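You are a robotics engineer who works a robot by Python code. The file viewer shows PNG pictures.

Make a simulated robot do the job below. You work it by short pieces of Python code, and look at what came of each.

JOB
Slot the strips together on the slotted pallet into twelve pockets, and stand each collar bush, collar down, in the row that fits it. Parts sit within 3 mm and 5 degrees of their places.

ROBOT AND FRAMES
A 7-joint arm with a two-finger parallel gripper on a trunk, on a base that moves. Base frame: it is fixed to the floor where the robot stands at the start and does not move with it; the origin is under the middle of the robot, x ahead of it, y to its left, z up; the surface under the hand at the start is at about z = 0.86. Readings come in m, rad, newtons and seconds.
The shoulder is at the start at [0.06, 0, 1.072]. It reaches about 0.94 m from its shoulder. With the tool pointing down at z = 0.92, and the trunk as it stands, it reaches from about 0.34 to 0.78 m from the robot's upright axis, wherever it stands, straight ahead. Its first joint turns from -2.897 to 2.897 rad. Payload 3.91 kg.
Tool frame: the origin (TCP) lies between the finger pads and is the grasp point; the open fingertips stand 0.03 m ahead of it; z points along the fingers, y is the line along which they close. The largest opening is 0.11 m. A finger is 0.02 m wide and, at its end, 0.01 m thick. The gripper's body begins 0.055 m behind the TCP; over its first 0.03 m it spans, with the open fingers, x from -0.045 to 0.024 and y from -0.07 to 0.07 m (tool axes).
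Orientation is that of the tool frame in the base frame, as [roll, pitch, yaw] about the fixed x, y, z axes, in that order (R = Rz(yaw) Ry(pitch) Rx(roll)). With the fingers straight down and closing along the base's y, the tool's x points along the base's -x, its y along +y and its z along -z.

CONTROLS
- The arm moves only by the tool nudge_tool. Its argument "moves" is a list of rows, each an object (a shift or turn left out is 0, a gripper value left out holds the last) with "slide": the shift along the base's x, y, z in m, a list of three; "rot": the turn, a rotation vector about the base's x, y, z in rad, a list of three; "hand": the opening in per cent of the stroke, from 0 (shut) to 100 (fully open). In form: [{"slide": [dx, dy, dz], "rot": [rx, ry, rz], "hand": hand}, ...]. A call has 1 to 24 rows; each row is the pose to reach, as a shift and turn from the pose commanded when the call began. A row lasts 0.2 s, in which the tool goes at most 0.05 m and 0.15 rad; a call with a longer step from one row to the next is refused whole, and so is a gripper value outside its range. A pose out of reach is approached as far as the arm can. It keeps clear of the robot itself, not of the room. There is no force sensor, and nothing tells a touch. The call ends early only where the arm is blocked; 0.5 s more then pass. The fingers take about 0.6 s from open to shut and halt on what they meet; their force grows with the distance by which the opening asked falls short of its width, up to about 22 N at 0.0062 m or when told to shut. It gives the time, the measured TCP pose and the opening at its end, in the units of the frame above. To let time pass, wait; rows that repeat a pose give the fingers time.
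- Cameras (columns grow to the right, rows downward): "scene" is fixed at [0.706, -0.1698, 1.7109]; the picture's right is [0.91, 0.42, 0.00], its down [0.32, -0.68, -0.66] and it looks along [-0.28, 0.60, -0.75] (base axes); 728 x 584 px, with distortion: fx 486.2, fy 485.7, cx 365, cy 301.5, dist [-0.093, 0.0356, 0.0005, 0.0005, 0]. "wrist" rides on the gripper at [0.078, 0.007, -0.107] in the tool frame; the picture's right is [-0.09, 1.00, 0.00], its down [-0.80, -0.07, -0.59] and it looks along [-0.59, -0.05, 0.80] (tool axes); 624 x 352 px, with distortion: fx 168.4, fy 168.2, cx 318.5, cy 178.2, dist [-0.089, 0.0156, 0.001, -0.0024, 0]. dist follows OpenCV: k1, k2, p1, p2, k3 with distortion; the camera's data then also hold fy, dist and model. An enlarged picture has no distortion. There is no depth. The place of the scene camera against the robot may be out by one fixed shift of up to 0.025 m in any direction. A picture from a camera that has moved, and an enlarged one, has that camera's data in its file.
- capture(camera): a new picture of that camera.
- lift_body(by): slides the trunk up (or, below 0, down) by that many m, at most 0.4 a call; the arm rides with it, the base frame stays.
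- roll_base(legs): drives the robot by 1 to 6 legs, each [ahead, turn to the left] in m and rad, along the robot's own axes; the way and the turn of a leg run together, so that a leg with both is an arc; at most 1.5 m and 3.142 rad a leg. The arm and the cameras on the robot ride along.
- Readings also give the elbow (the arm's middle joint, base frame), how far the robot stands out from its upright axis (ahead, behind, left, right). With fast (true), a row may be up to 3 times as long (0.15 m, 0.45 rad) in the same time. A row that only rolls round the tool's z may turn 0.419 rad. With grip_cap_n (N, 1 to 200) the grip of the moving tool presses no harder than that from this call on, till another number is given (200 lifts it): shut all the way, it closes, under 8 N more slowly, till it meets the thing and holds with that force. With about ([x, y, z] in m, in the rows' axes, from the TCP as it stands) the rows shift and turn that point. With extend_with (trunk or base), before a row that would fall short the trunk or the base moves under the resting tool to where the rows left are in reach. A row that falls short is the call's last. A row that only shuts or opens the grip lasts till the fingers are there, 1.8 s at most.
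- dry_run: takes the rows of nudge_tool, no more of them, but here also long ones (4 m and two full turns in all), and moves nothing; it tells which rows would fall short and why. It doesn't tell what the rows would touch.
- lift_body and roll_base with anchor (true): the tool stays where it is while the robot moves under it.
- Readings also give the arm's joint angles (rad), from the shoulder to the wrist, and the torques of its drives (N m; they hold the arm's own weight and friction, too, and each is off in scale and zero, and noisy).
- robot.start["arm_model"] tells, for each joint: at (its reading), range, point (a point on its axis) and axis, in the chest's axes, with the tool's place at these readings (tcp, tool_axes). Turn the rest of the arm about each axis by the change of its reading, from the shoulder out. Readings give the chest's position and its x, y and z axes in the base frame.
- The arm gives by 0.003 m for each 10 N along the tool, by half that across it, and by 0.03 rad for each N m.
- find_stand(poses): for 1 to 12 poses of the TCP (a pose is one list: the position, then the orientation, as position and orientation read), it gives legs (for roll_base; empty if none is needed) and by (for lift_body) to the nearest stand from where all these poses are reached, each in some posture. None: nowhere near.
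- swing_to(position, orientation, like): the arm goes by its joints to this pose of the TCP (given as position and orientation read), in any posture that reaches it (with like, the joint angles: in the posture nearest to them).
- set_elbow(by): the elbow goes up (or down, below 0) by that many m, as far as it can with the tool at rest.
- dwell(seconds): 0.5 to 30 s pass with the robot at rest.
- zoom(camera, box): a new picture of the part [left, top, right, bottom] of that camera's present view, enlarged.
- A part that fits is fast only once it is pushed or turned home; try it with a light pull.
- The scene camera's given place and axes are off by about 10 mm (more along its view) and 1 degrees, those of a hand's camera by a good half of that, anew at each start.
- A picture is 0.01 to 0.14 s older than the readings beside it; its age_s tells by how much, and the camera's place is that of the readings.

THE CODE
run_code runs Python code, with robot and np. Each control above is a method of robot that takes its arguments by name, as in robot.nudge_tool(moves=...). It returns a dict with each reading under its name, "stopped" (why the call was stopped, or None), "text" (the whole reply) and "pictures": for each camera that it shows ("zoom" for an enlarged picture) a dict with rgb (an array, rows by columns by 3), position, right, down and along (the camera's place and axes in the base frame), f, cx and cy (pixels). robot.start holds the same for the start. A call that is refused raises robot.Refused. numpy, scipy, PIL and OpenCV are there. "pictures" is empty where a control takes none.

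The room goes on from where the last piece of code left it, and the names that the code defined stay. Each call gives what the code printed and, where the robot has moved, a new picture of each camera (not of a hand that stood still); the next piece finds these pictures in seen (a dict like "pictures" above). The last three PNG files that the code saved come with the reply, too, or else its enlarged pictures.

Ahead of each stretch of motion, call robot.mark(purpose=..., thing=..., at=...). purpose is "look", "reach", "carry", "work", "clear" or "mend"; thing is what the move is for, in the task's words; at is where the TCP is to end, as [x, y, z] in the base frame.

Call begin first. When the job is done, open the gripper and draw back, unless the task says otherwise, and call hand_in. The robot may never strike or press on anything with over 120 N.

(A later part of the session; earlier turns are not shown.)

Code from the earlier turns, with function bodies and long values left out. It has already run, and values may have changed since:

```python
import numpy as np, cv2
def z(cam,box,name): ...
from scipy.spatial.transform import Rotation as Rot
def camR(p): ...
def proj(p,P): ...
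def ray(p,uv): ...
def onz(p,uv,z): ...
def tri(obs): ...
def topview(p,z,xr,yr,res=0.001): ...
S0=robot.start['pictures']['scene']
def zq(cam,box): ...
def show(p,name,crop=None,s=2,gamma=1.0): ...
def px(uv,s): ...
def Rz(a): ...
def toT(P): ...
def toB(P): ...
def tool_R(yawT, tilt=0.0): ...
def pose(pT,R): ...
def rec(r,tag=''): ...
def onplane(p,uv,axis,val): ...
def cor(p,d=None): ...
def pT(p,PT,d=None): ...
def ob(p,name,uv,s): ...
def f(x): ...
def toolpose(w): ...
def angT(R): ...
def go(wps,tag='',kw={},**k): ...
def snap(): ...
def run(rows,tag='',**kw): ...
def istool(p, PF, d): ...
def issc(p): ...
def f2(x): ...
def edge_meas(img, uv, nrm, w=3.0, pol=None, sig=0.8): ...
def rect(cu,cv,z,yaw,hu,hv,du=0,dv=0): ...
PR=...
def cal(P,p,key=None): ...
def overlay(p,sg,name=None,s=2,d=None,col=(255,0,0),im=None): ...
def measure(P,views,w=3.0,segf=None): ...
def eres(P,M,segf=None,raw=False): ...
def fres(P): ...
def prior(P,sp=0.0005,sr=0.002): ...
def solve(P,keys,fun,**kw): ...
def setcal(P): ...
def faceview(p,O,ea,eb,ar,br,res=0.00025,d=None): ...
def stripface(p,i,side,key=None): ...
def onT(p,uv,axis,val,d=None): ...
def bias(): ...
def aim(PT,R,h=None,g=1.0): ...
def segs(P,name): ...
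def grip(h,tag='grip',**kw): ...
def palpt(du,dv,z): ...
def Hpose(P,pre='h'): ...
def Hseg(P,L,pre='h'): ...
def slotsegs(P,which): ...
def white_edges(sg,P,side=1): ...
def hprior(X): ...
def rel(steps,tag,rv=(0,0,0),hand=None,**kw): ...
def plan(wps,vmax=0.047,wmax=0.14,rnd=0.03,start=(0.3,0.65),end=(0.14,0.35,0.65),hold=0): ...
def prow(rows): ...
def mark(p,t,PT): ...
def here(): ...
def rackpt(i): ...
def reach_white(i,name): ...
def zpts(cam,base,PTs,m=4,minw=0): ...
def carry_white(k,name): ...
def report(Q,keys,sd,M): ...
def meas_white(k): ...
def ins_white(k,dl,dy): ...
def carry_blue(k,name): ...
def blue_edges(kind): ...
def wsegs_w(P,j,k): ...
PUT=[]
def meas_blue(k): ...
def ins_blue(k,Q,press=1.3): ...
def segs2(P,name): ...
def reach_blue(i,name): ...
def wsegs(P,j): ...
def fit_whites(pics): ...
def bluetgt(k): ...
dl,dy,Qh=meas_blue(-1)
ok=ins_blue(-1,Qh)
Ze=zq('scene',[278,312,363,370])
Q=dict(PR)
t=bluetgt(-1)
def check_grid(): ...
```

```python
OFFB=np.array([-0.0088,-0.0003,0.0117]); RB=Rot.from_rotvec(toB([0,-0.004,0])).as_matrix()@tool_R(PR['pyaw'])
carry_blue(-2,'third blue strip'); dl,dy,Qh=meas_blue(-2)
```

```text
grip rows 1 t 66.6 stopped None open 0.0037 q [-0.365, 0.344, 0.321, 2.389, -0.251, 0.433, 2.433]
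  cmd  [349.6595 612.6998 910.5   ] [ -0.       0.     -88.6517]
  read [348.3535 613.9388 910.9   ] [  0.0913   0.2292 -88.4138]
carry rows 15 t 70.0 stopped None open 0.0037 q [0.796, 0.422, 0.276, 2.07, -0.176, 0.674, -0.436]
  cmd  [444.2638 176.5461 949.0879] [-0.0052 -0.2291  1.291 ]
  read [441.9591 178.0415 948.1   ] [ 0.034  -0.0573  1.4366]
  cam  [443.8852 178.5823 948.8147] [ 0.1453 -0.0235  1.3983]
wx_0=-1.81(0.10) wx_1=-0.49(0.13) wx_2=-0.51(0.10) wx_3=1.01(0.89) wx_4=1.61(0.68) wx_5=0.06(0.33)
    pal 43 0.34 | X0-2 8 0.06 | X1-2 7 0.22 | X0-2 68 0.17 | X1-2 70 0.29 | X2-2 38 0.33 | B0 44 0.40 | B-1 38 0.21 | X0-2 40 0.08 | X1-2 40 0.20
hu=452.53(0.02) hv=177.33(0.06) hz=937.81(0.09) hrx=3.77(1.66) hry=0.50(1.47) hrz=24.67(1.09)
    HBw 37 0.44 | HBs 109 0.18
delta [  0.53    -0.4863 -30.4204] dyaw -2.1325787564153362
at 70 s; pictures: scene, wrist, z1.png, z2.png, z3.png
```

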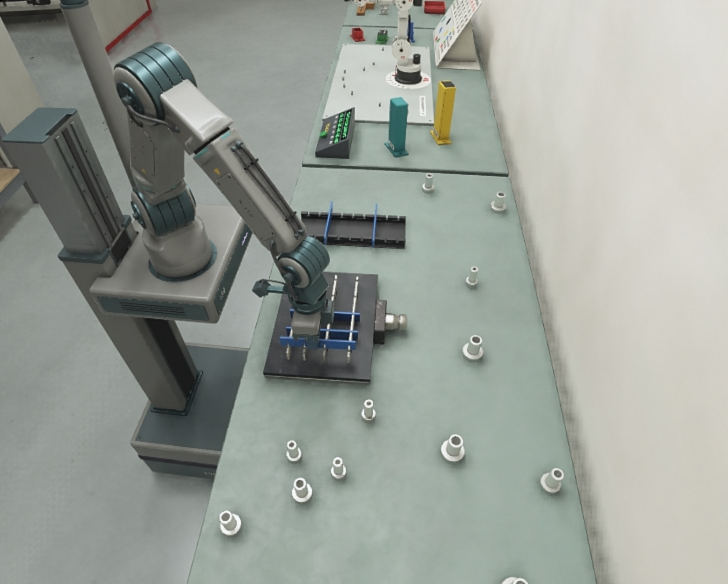

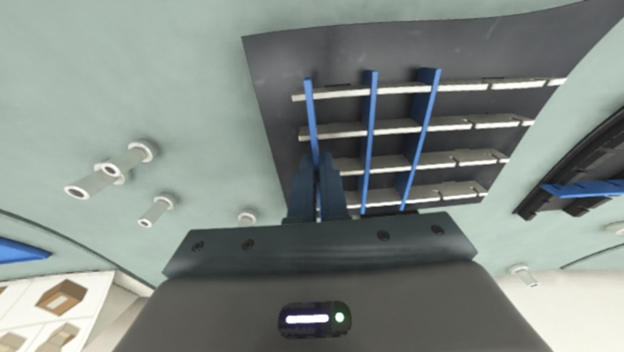

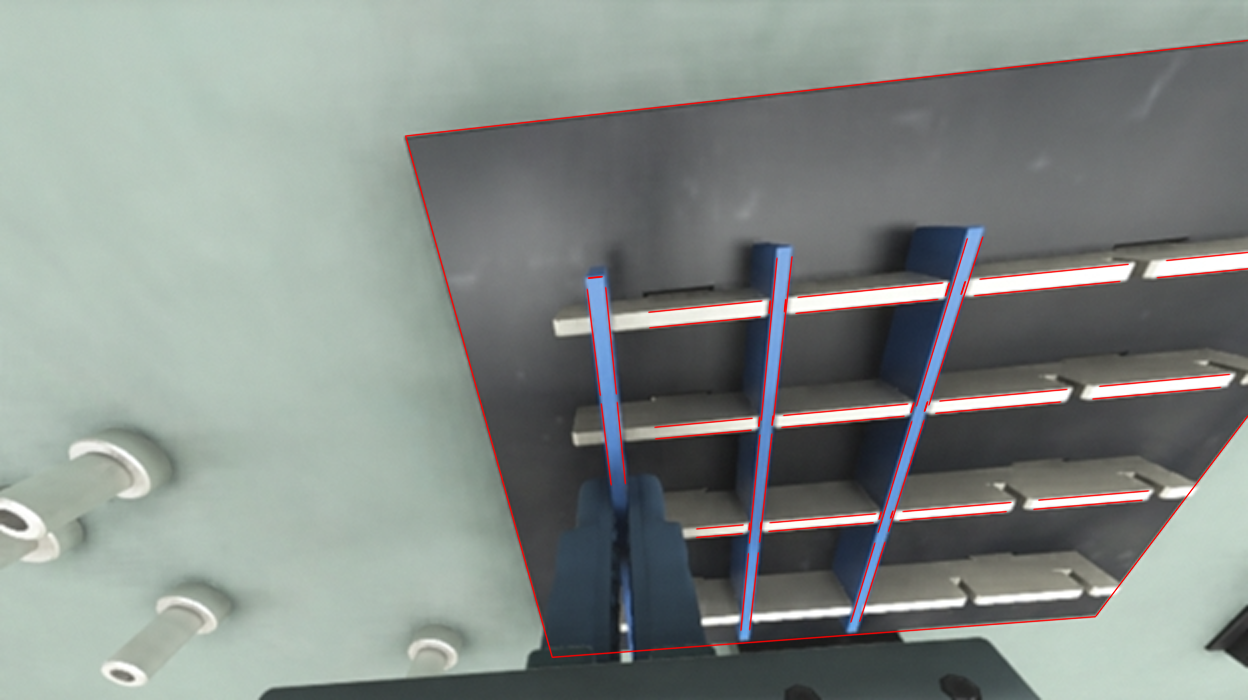

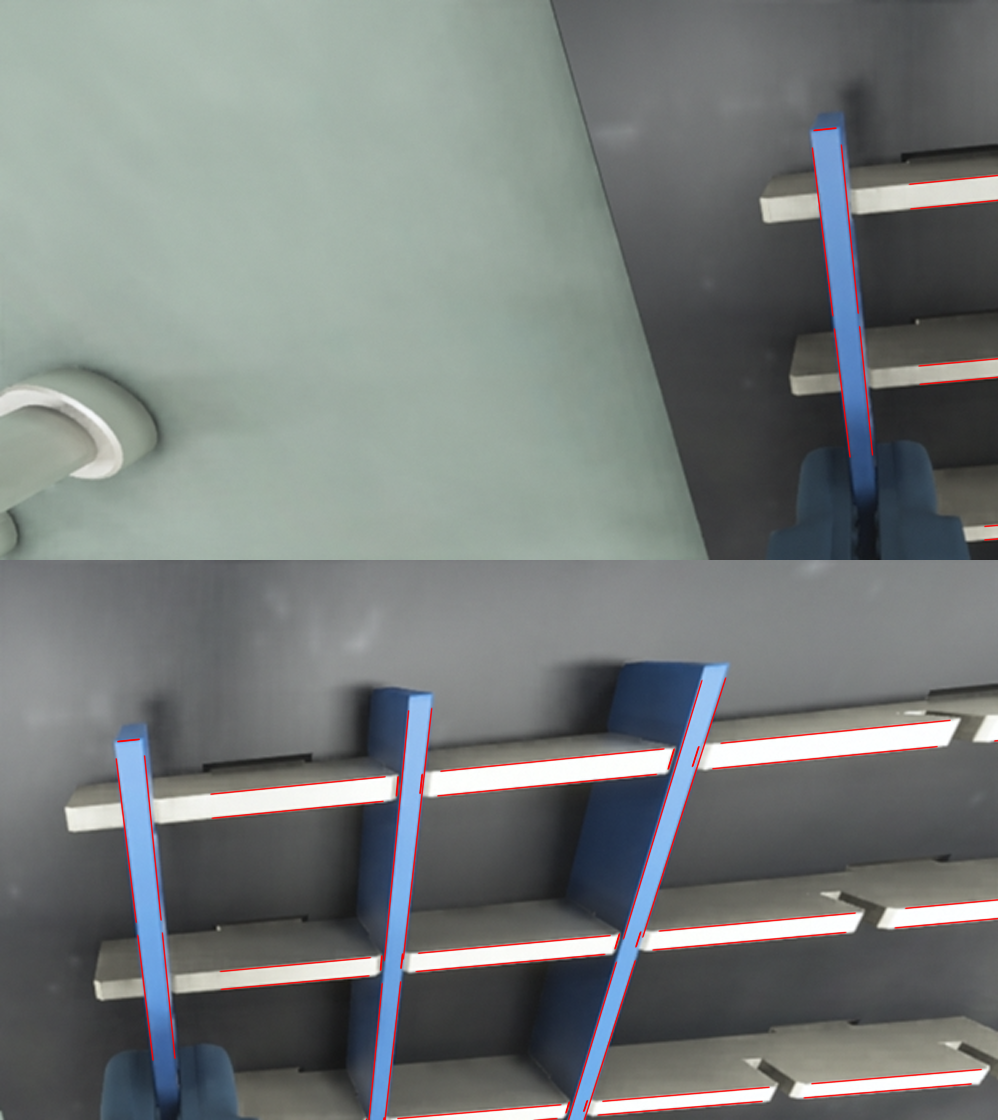

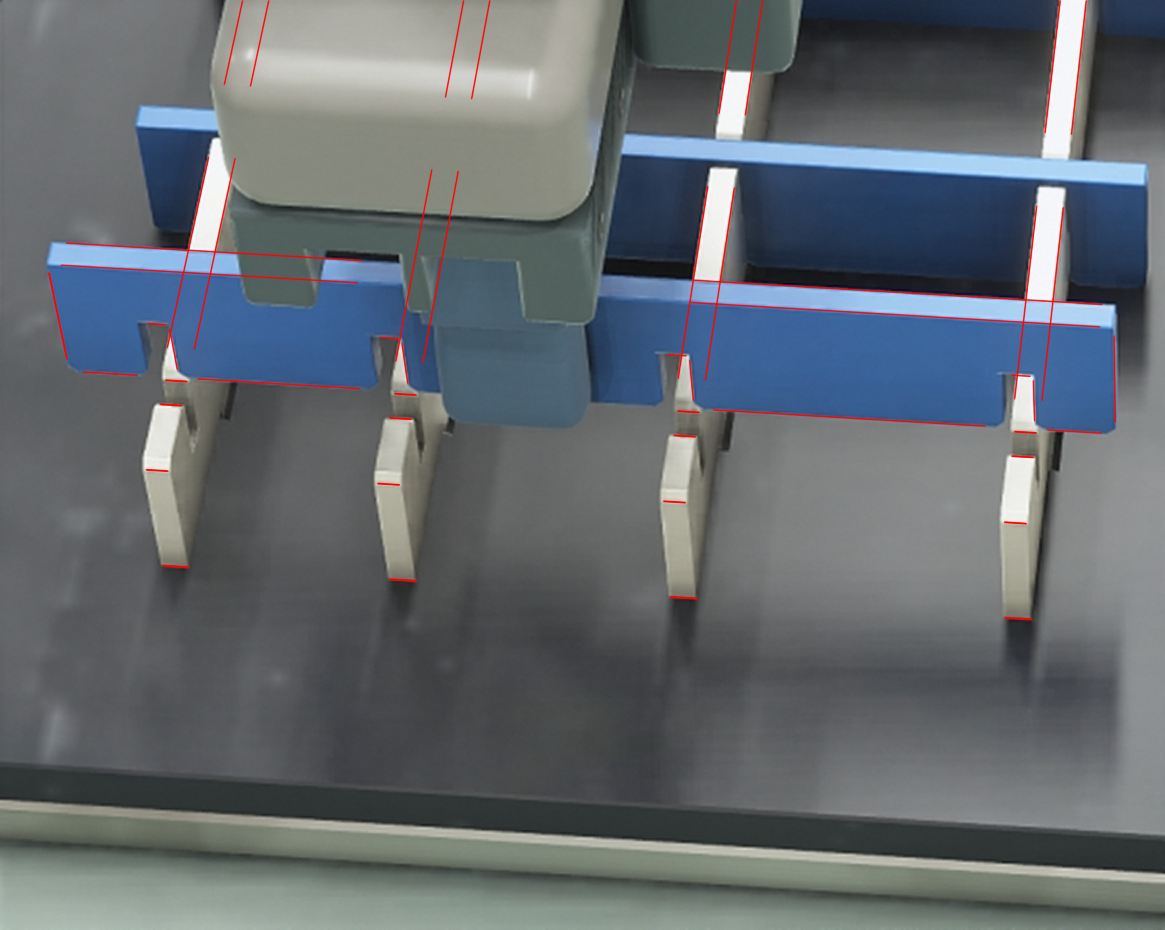

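```python
Qh['hv']+=0.0003
ok=ins_blue(-2,Qh); print(ok)
if ok:
    PUT.append(-2)
    mark('clear','third blue strip',here()); grip(18,'open')
    reach_blue(3,'fourth blue strip')
    show(zq('wrist',[265,130,375,192]),'z1.png',s=1.5)
    check_grid()
```

```text
move [  0.5241  -0.7757 -30.4236] [ 0.     -0.3966 -1.2795]
ins rows 6 t 71.4 stopped None open 0.0035 q [0.771, 0.485, 0.25, 2.08, -0.202, 0.599, -0.412]
  cmd  [444.7879 175.7704 917.3642] [-0.0057 -0.2518  1.2177]
  read [443.0719 178.1499 917.7   ] [ 0.034  -0.0573  1.322 ]
hu=453.86(0.06) hz=907.07(0.02) hry=1.06(0.41)
    HBt 79 0.21
seat err [ 0.7969  0.     -0.314 ] [-0.71, -15.14, 0.98, -4.85, -0.03, -0.07, 0.0]
True
open rows 1 t 72.0 stopped None open 0.0196 q [0.771, 0.487, 0.25, 2.082, -0.204, 0.595, -0.41]
  cmd  [444.7879 175.7704 917.3642] [-0.0057 -0.2518  1.2177]
  read [444.3572 177.8707 916.8   ] [ 0.034  -0.0573  1.322 ]
reach3 rows 16 t 75.6 stopped None open 0.0196 q [0.045, 0.489, 0.665, 2.253, -0.571, 0.567, -0.548]
  cmd  [412.108  598.0968 910.5   ] [ 0.      0.     91.3483]
  read [409.7776 598.7152 910.4   ] [-0.034   0.     91.6202]
0 off [0.089  0.3998] 25.567853801745922 0.15169728601490193
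1 off [0.0747 0.4907] 25.89232560730447 0.14152000534916387
2 off [0.0991 0.4948] 25.687205173498764 0.20368961632665292
3 off [-0.0339  0.4963] 27.184041476187765 0.24195912913348824
blue 0 [ 0.0487  0.     -0.1703] -2.6336064967124466
blue -1 [0.1284 0.     0.0538] -1.1443043539159279
blue -2 [ 0.2251  0.     -0.2491] 1.2893725902285924
at 76 s; pictures: scene, wrist, z3.png, z1.png, z2.png
```

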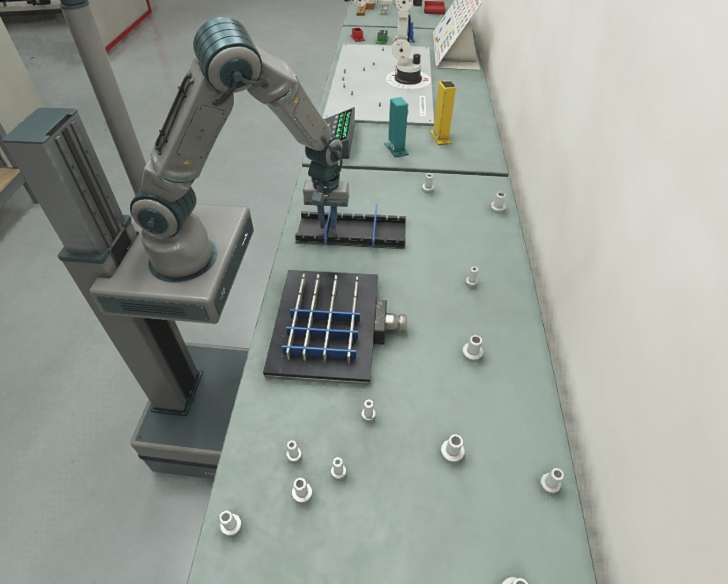

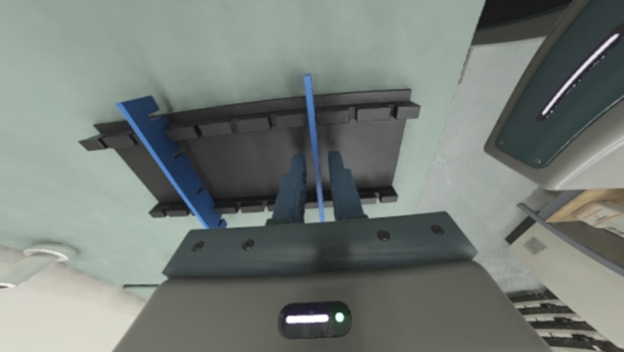

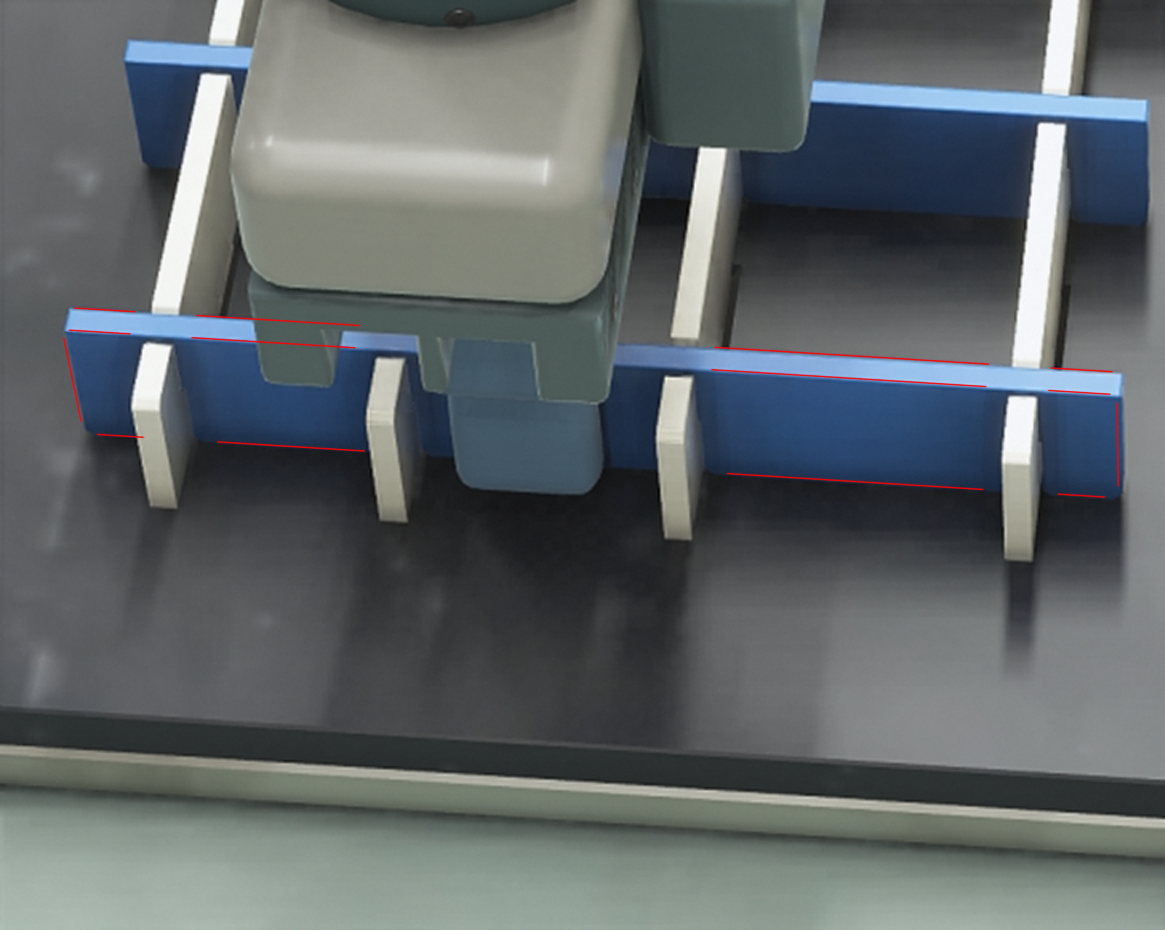

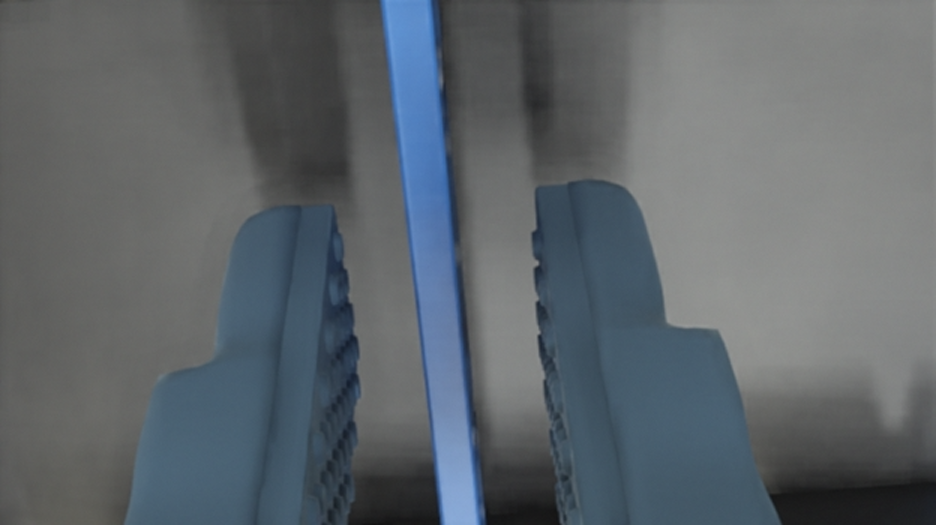

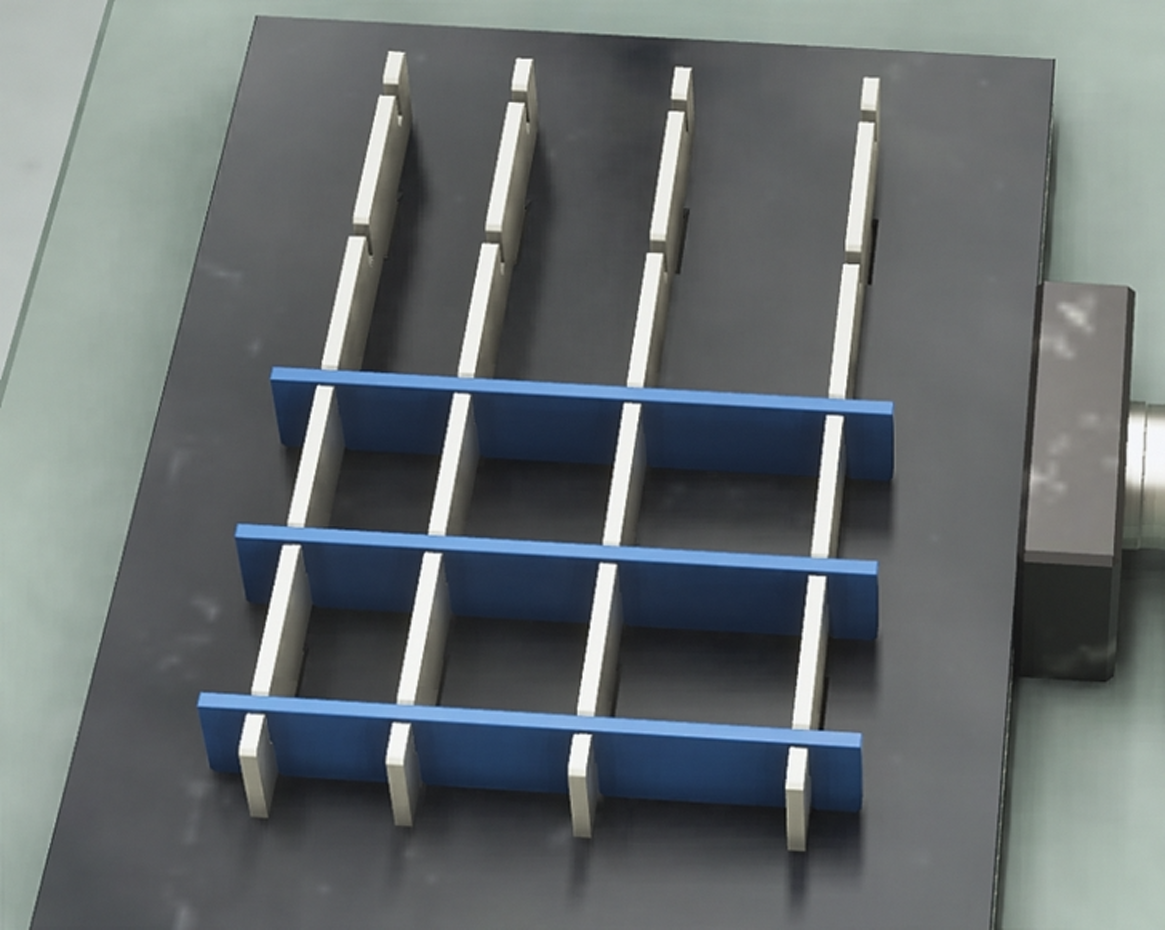

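```python
OFFB=np.array([-0.0073,-0.0004,0.0117]); RB=Rot.from_rotvec(toB([0,-0.003,0])).as_matrix()@tool_R(PR['pyaw'])
carry_blue(1,'fourth blue strip'); dl,dy,Qh=meas_blue(1)
```

```text
grip rows 1 t 76.2 stopped None open 0.0035 q [0.044, 0.489, 0.665, 2.253, -0.572, 0.565, -0.548]
  cmd  [412.108  598.0968 910.5   ] [ 0.      0.     91.3483]
  read [409.9426 598.8661 910.1   ] [-0.034   0.     91.6202]
carry rows 15 t 79.6 stopped None open 0.0035 q [0.527, 0.314, 0.351, 2.262, -0.199, 0.593, -0.058]
  cmd  [442.1171 326.473  949.0879] [-0.0039 -0.1718  1.291 ]
  read [442.3991 328.4756 948.6   ] [-0.1485  0.0573  1.5512]
  cam  [443.0753 326.417  947.8408] [-0.2655  0.0681  1.3212]
wx_0=0.50(0.10) wx_1=-1.07(0.11) wx_2=-0.47(0.05) wx_3=-1.83(0.79) wx_4=-0.29(0.52) wx_5=-2.23(0.28)
    pal 49 0.27 | X01 74 0.13 | X11 62 0.27 | X21 10 0.36 | B0 42 0.32 | B-1 42 0.33 | X01 28 0.07 | X11 28 0.19 | X01 61 0.18 | X11 64 0.22
hu=449.28(0.02) hv=327.15(0.07) hz=937.18(0.08) hrx=-2.92(1.54) hry=8.14(1.47) hrz=26.51(1.37)
    HBw 40 0.53 | HBs 121 0.16
delta [  0.1366  -0.2728 -29.7908] dyaw -3.9790795740518825
at 80 s; pictures: scene, wrist, z1.png, z2.png, z3.png
```

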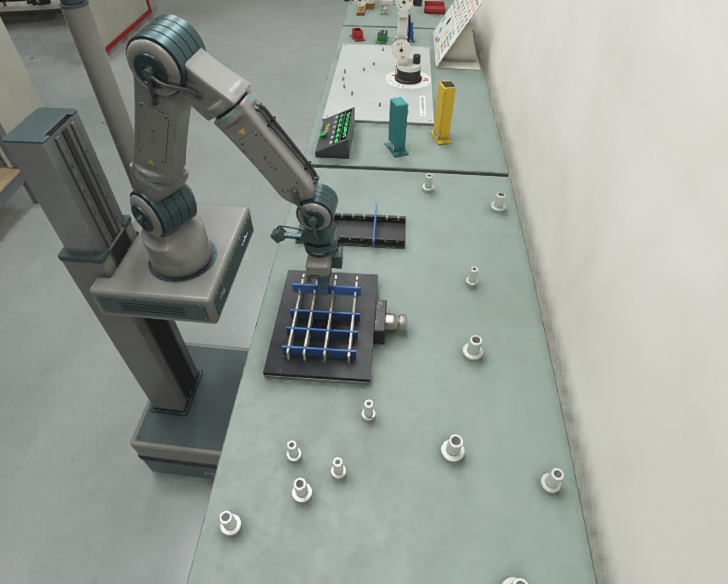

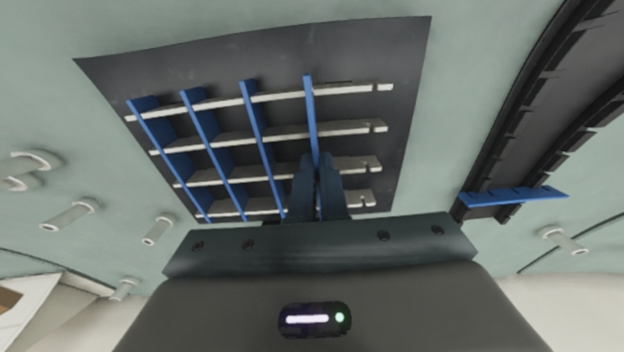

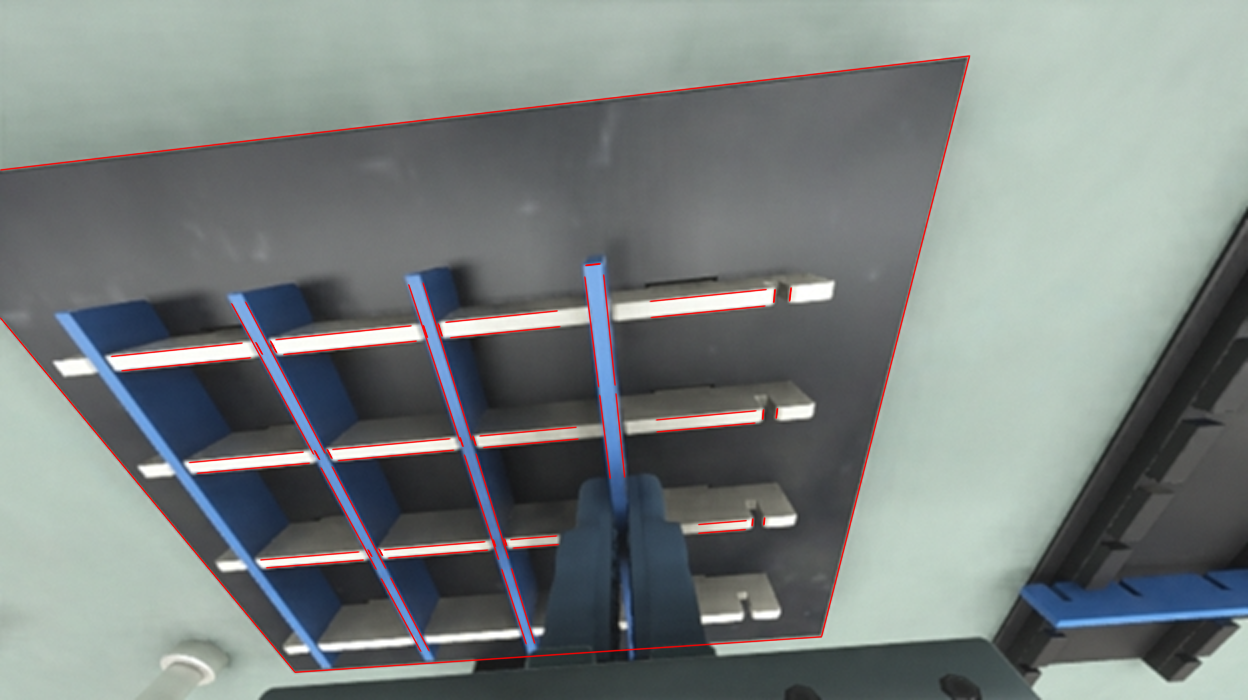

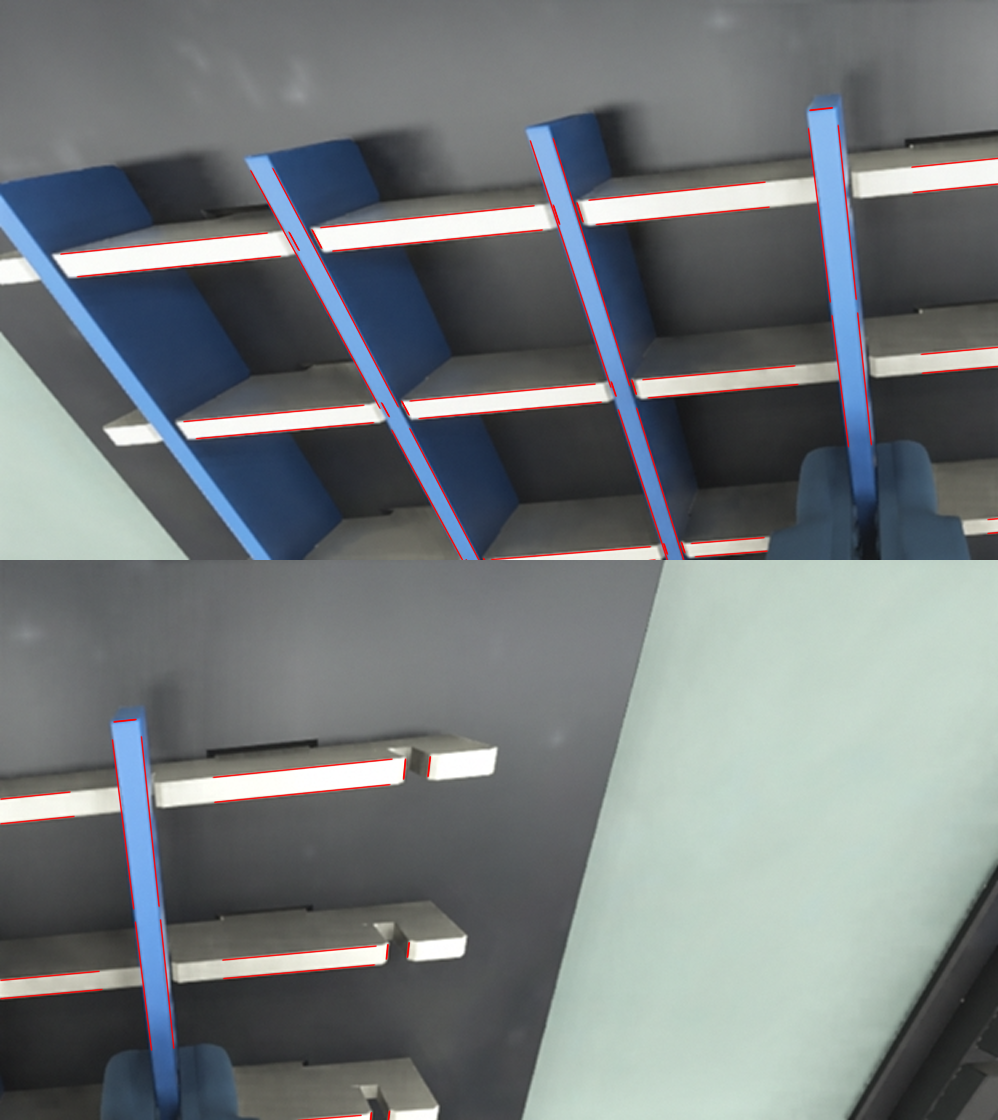

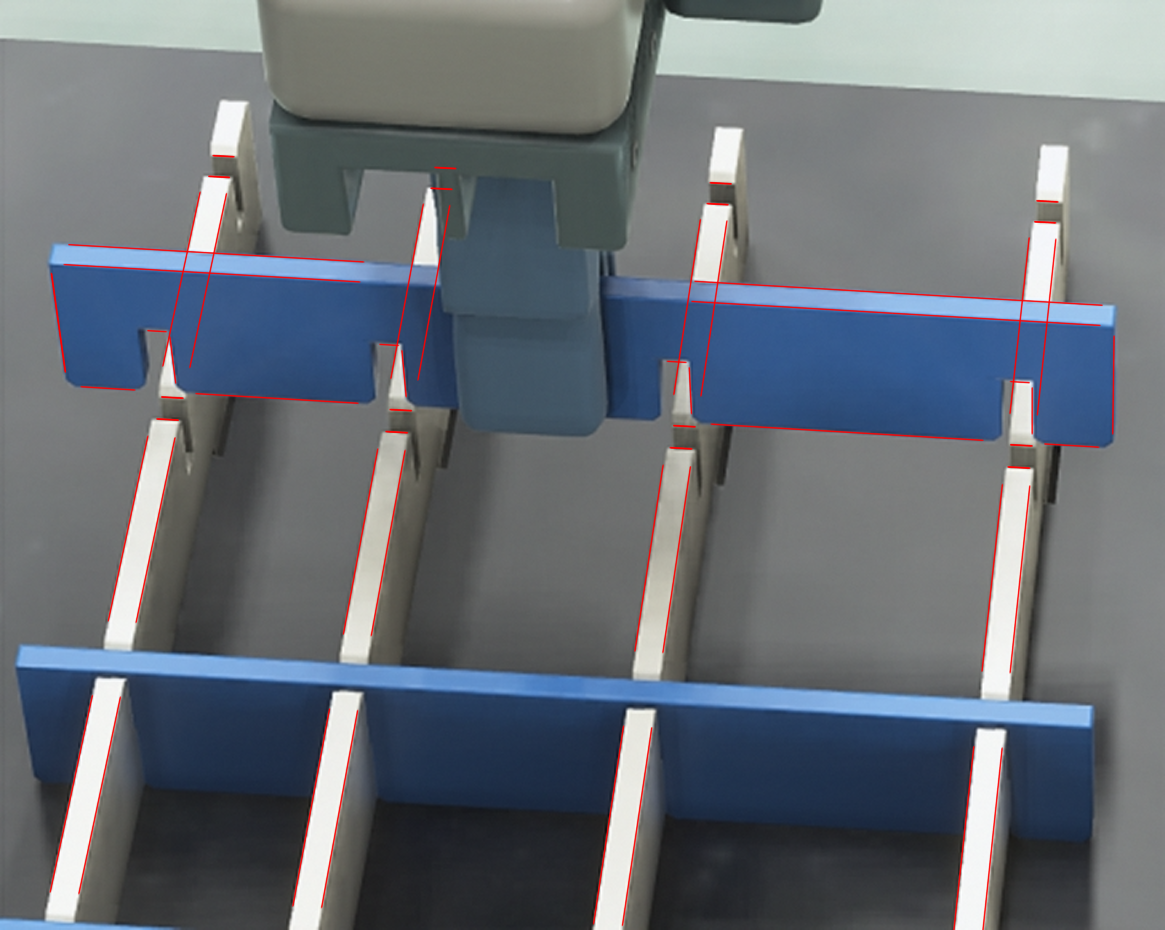

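```python
Qh['hv']+=0.0002
ok=ins_blue(1,Qh); print(ok)
if ok:
    PUT.append(1)
    mark('clear','fourth blue strip',here()); grip(18,'open')
    reach_blue(7,'fifth blue strip')
    show(zq('wrist',[265,130,375,192]),'z1.png',s=1.5)
    check_grid()
```

```text
move [  0.057   -0.4557 -29.8374] [ 0.     -6.5143 -2.3874]
ins rows 6 t 81.1 stopped None open 0.0035 q [0.492, 0.38, 0.312, 2.285, -0.248, 0.499, -0.016]
  cmd  [442.1741 326.0173 917.9504] [-0.0118 -0.545   1.1543]
  read [440.6337 327.2252 918.6   ] [-0.0913 -0.3438  1.3793]
hu=449.11(0.08) hz=907.47(0.02) hry=-4.84(0.35)
    HBt 88 0.19
seat err [-0.3069  0.      0.0835] [-0.57, -11.86, 0.98, -4.33, -0.05, 0.14, 0.04]
True
open rows 1 t 81.7 stopped None open 0.0193 q [0.492, 0.38, 0.312, 2.286, -0.248, 0.499, -0.016]
  cmd  [442.1741 326.0173 917.9504] [-0.0118 -0.545   1.1543]
  read [439.901  327.8278 917.8   ] [-0.2058 -0.1719  1.4366]
reach7 rows 16 t 85.3 stopped None open 0.0193 q [0.089, 0.703, 0.661, 1.871, -0.606, 0.78, -0.702]
  cmd  [536.2081 600.889  910.5   ] [ 0.      0.     91.3483]
  read [533.4357 603.305  910.6   ] [-0.034   0.1719 91.7348]
0 off [-0.2603  0.289 ] 24.427774581486865 0.15267837946675414
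1 off [-0.2803  0.371 ] 24.676408794252673 0.13628877515882926
2 off [-0.3118  0.3672] 24.89732856692279 0.17059533394748153
3 off [-0.3336  0.3308] 25.18114409221174 0.23206559013506106
blue 0 [-0.2244  0.     -0.0089] -3.306847923469827
blue -1 [0.0543 0.     0.2033] -1.0311772858856934
blue -2 [ 0.0768  0.     -0.035 ] 0.16462623469458348
blue 1 [-0.2498  0.      0.129 ] -2.277340628460879
at 85 s; pictures: scene, wrist, z3.png, z1.png, z2.png
```

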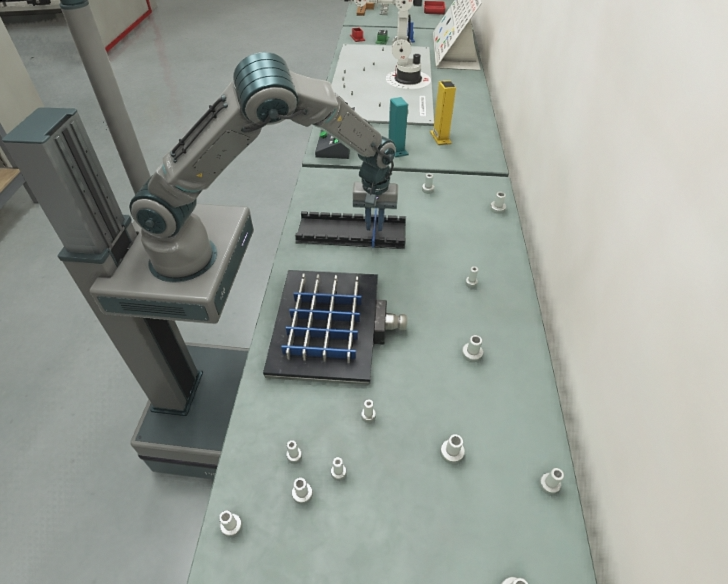

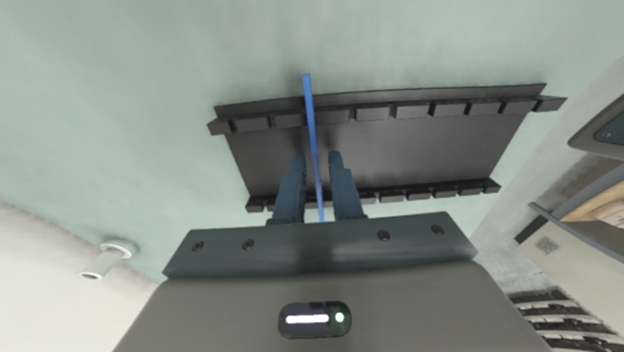

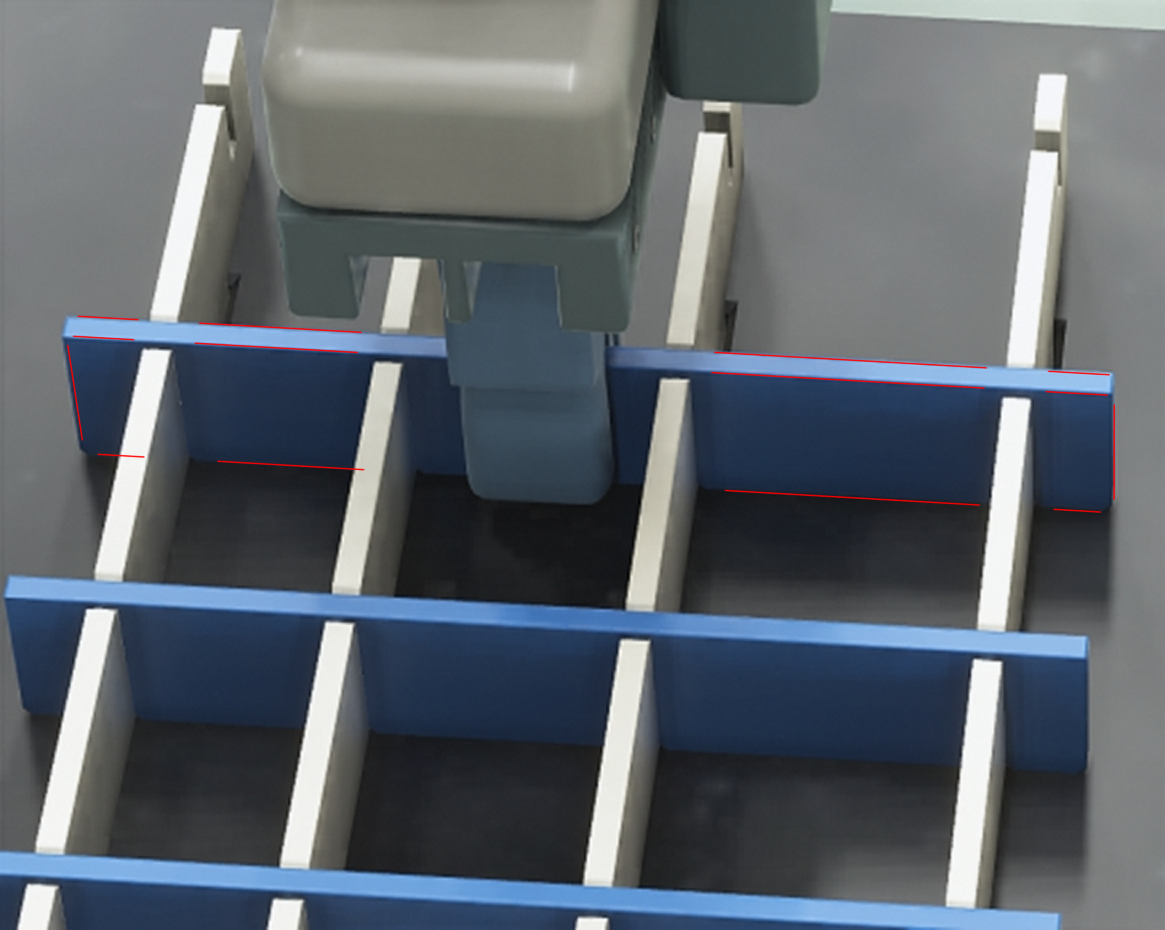

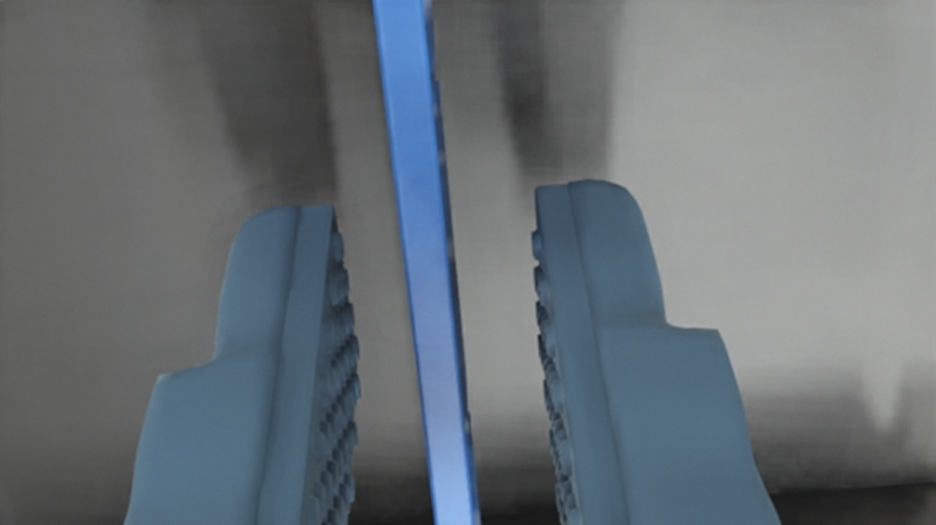

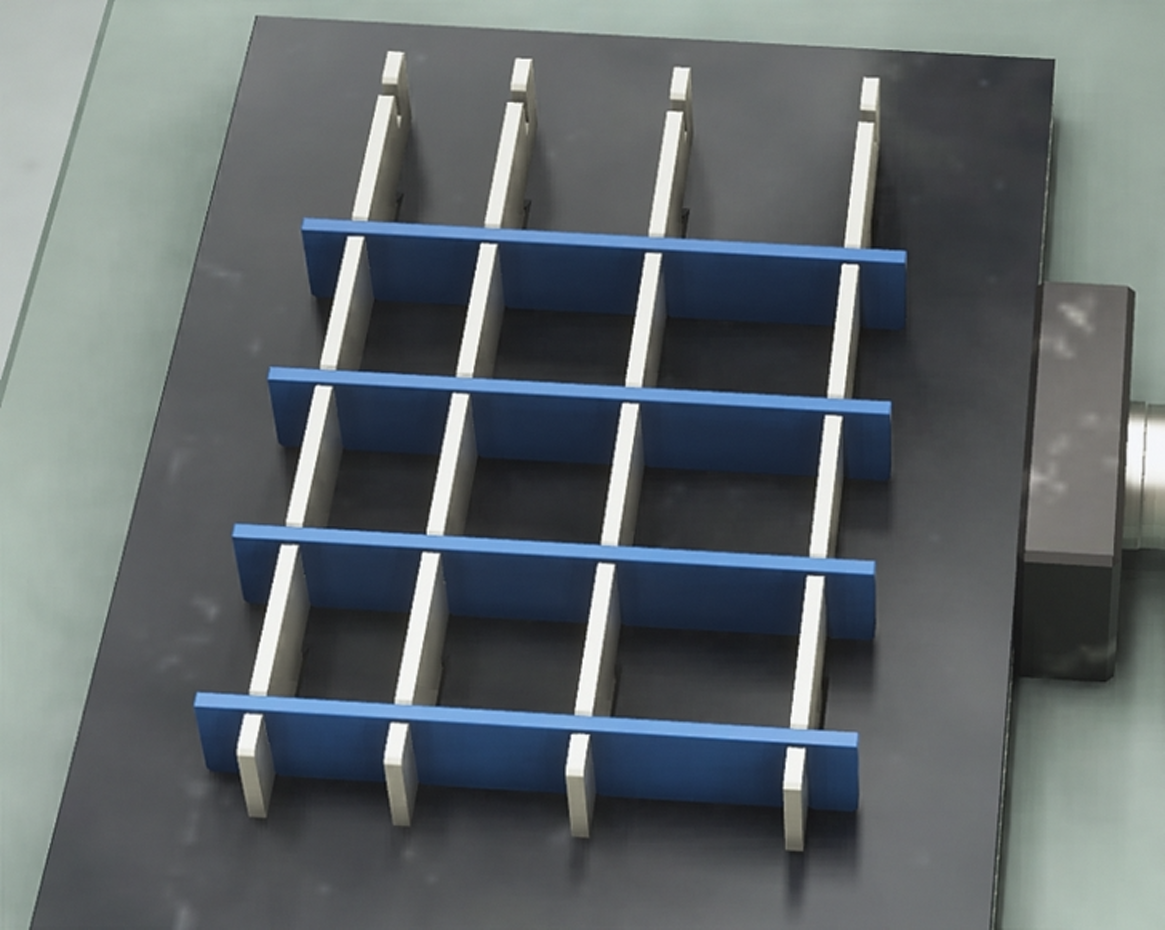

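```python
OFFB=np.array([-0.0068,-0.0004,0.0117]); RB=Rot.from_rotvec(toB([0,-0.005,0])).as_matrix()@tool_R(PR['pyaw']-0.001)
carry_blue(2,'fifth blue strip'); dl,dy,Qh=meas_blue(2)
```

```text
grip rows 1 t 85.9 stopped None open 0.0034 q [0.087, 0.703, 0.661, 1.871, -0.606, 0.78, -0.7]
  cmd  [536.2081 600.889  910.5   ] [ 0.      0.     91.3483]
  read [533.4716 603.3983 910.5   ] [-0.034   0.1719 91.7348]
carry rows 15 t 89.3 stopped None open 0.0034 q [0.391, 0.291, 0.344, 2.295, -0.185, 0.578, 0.065]
  cmd  [441.0881 376.342  949.0879] [-0.0062 -0.2864  1.2337]
  read [440.2133 377.1948 948.4   ] [-0.1485 -0.0573  1.2074]
  cam  [440.5629 376.7735 948.1099] [-0.2187 -0.061   1.2745]
wx_0=-0.42(0.12) wx_1=-0.99(0.14) wx_2=-0.27(0.09) wx_3=-4.59(0.93) wx_4=2.93(0.73) wx_5=-0.84(0.36)
    pal 44 0.27 | X02 66 0.21 | X12 71 0.29 | X22 9 0.32 | B0 42 0.19 | B1 41 0.08 | X02 6 0.10 | X12 9 0.13 | X02 35 0.09 | X12 39 0.22
hu=447.51(0.03) hv=376.96(0.08) hz=937.59(0.08) hrx=-2.67(1.56) hry=-1.24(1.53) hrz=25.85(1.47)
    HBw 40 0.65 | HBs 121 0.17
delta [  0.3823  -0.2164 -30.2001] dyaw -3.3168474892640263
at 89 s; pictures: scene, wrist, z1.png, z2.png, z3.png
```

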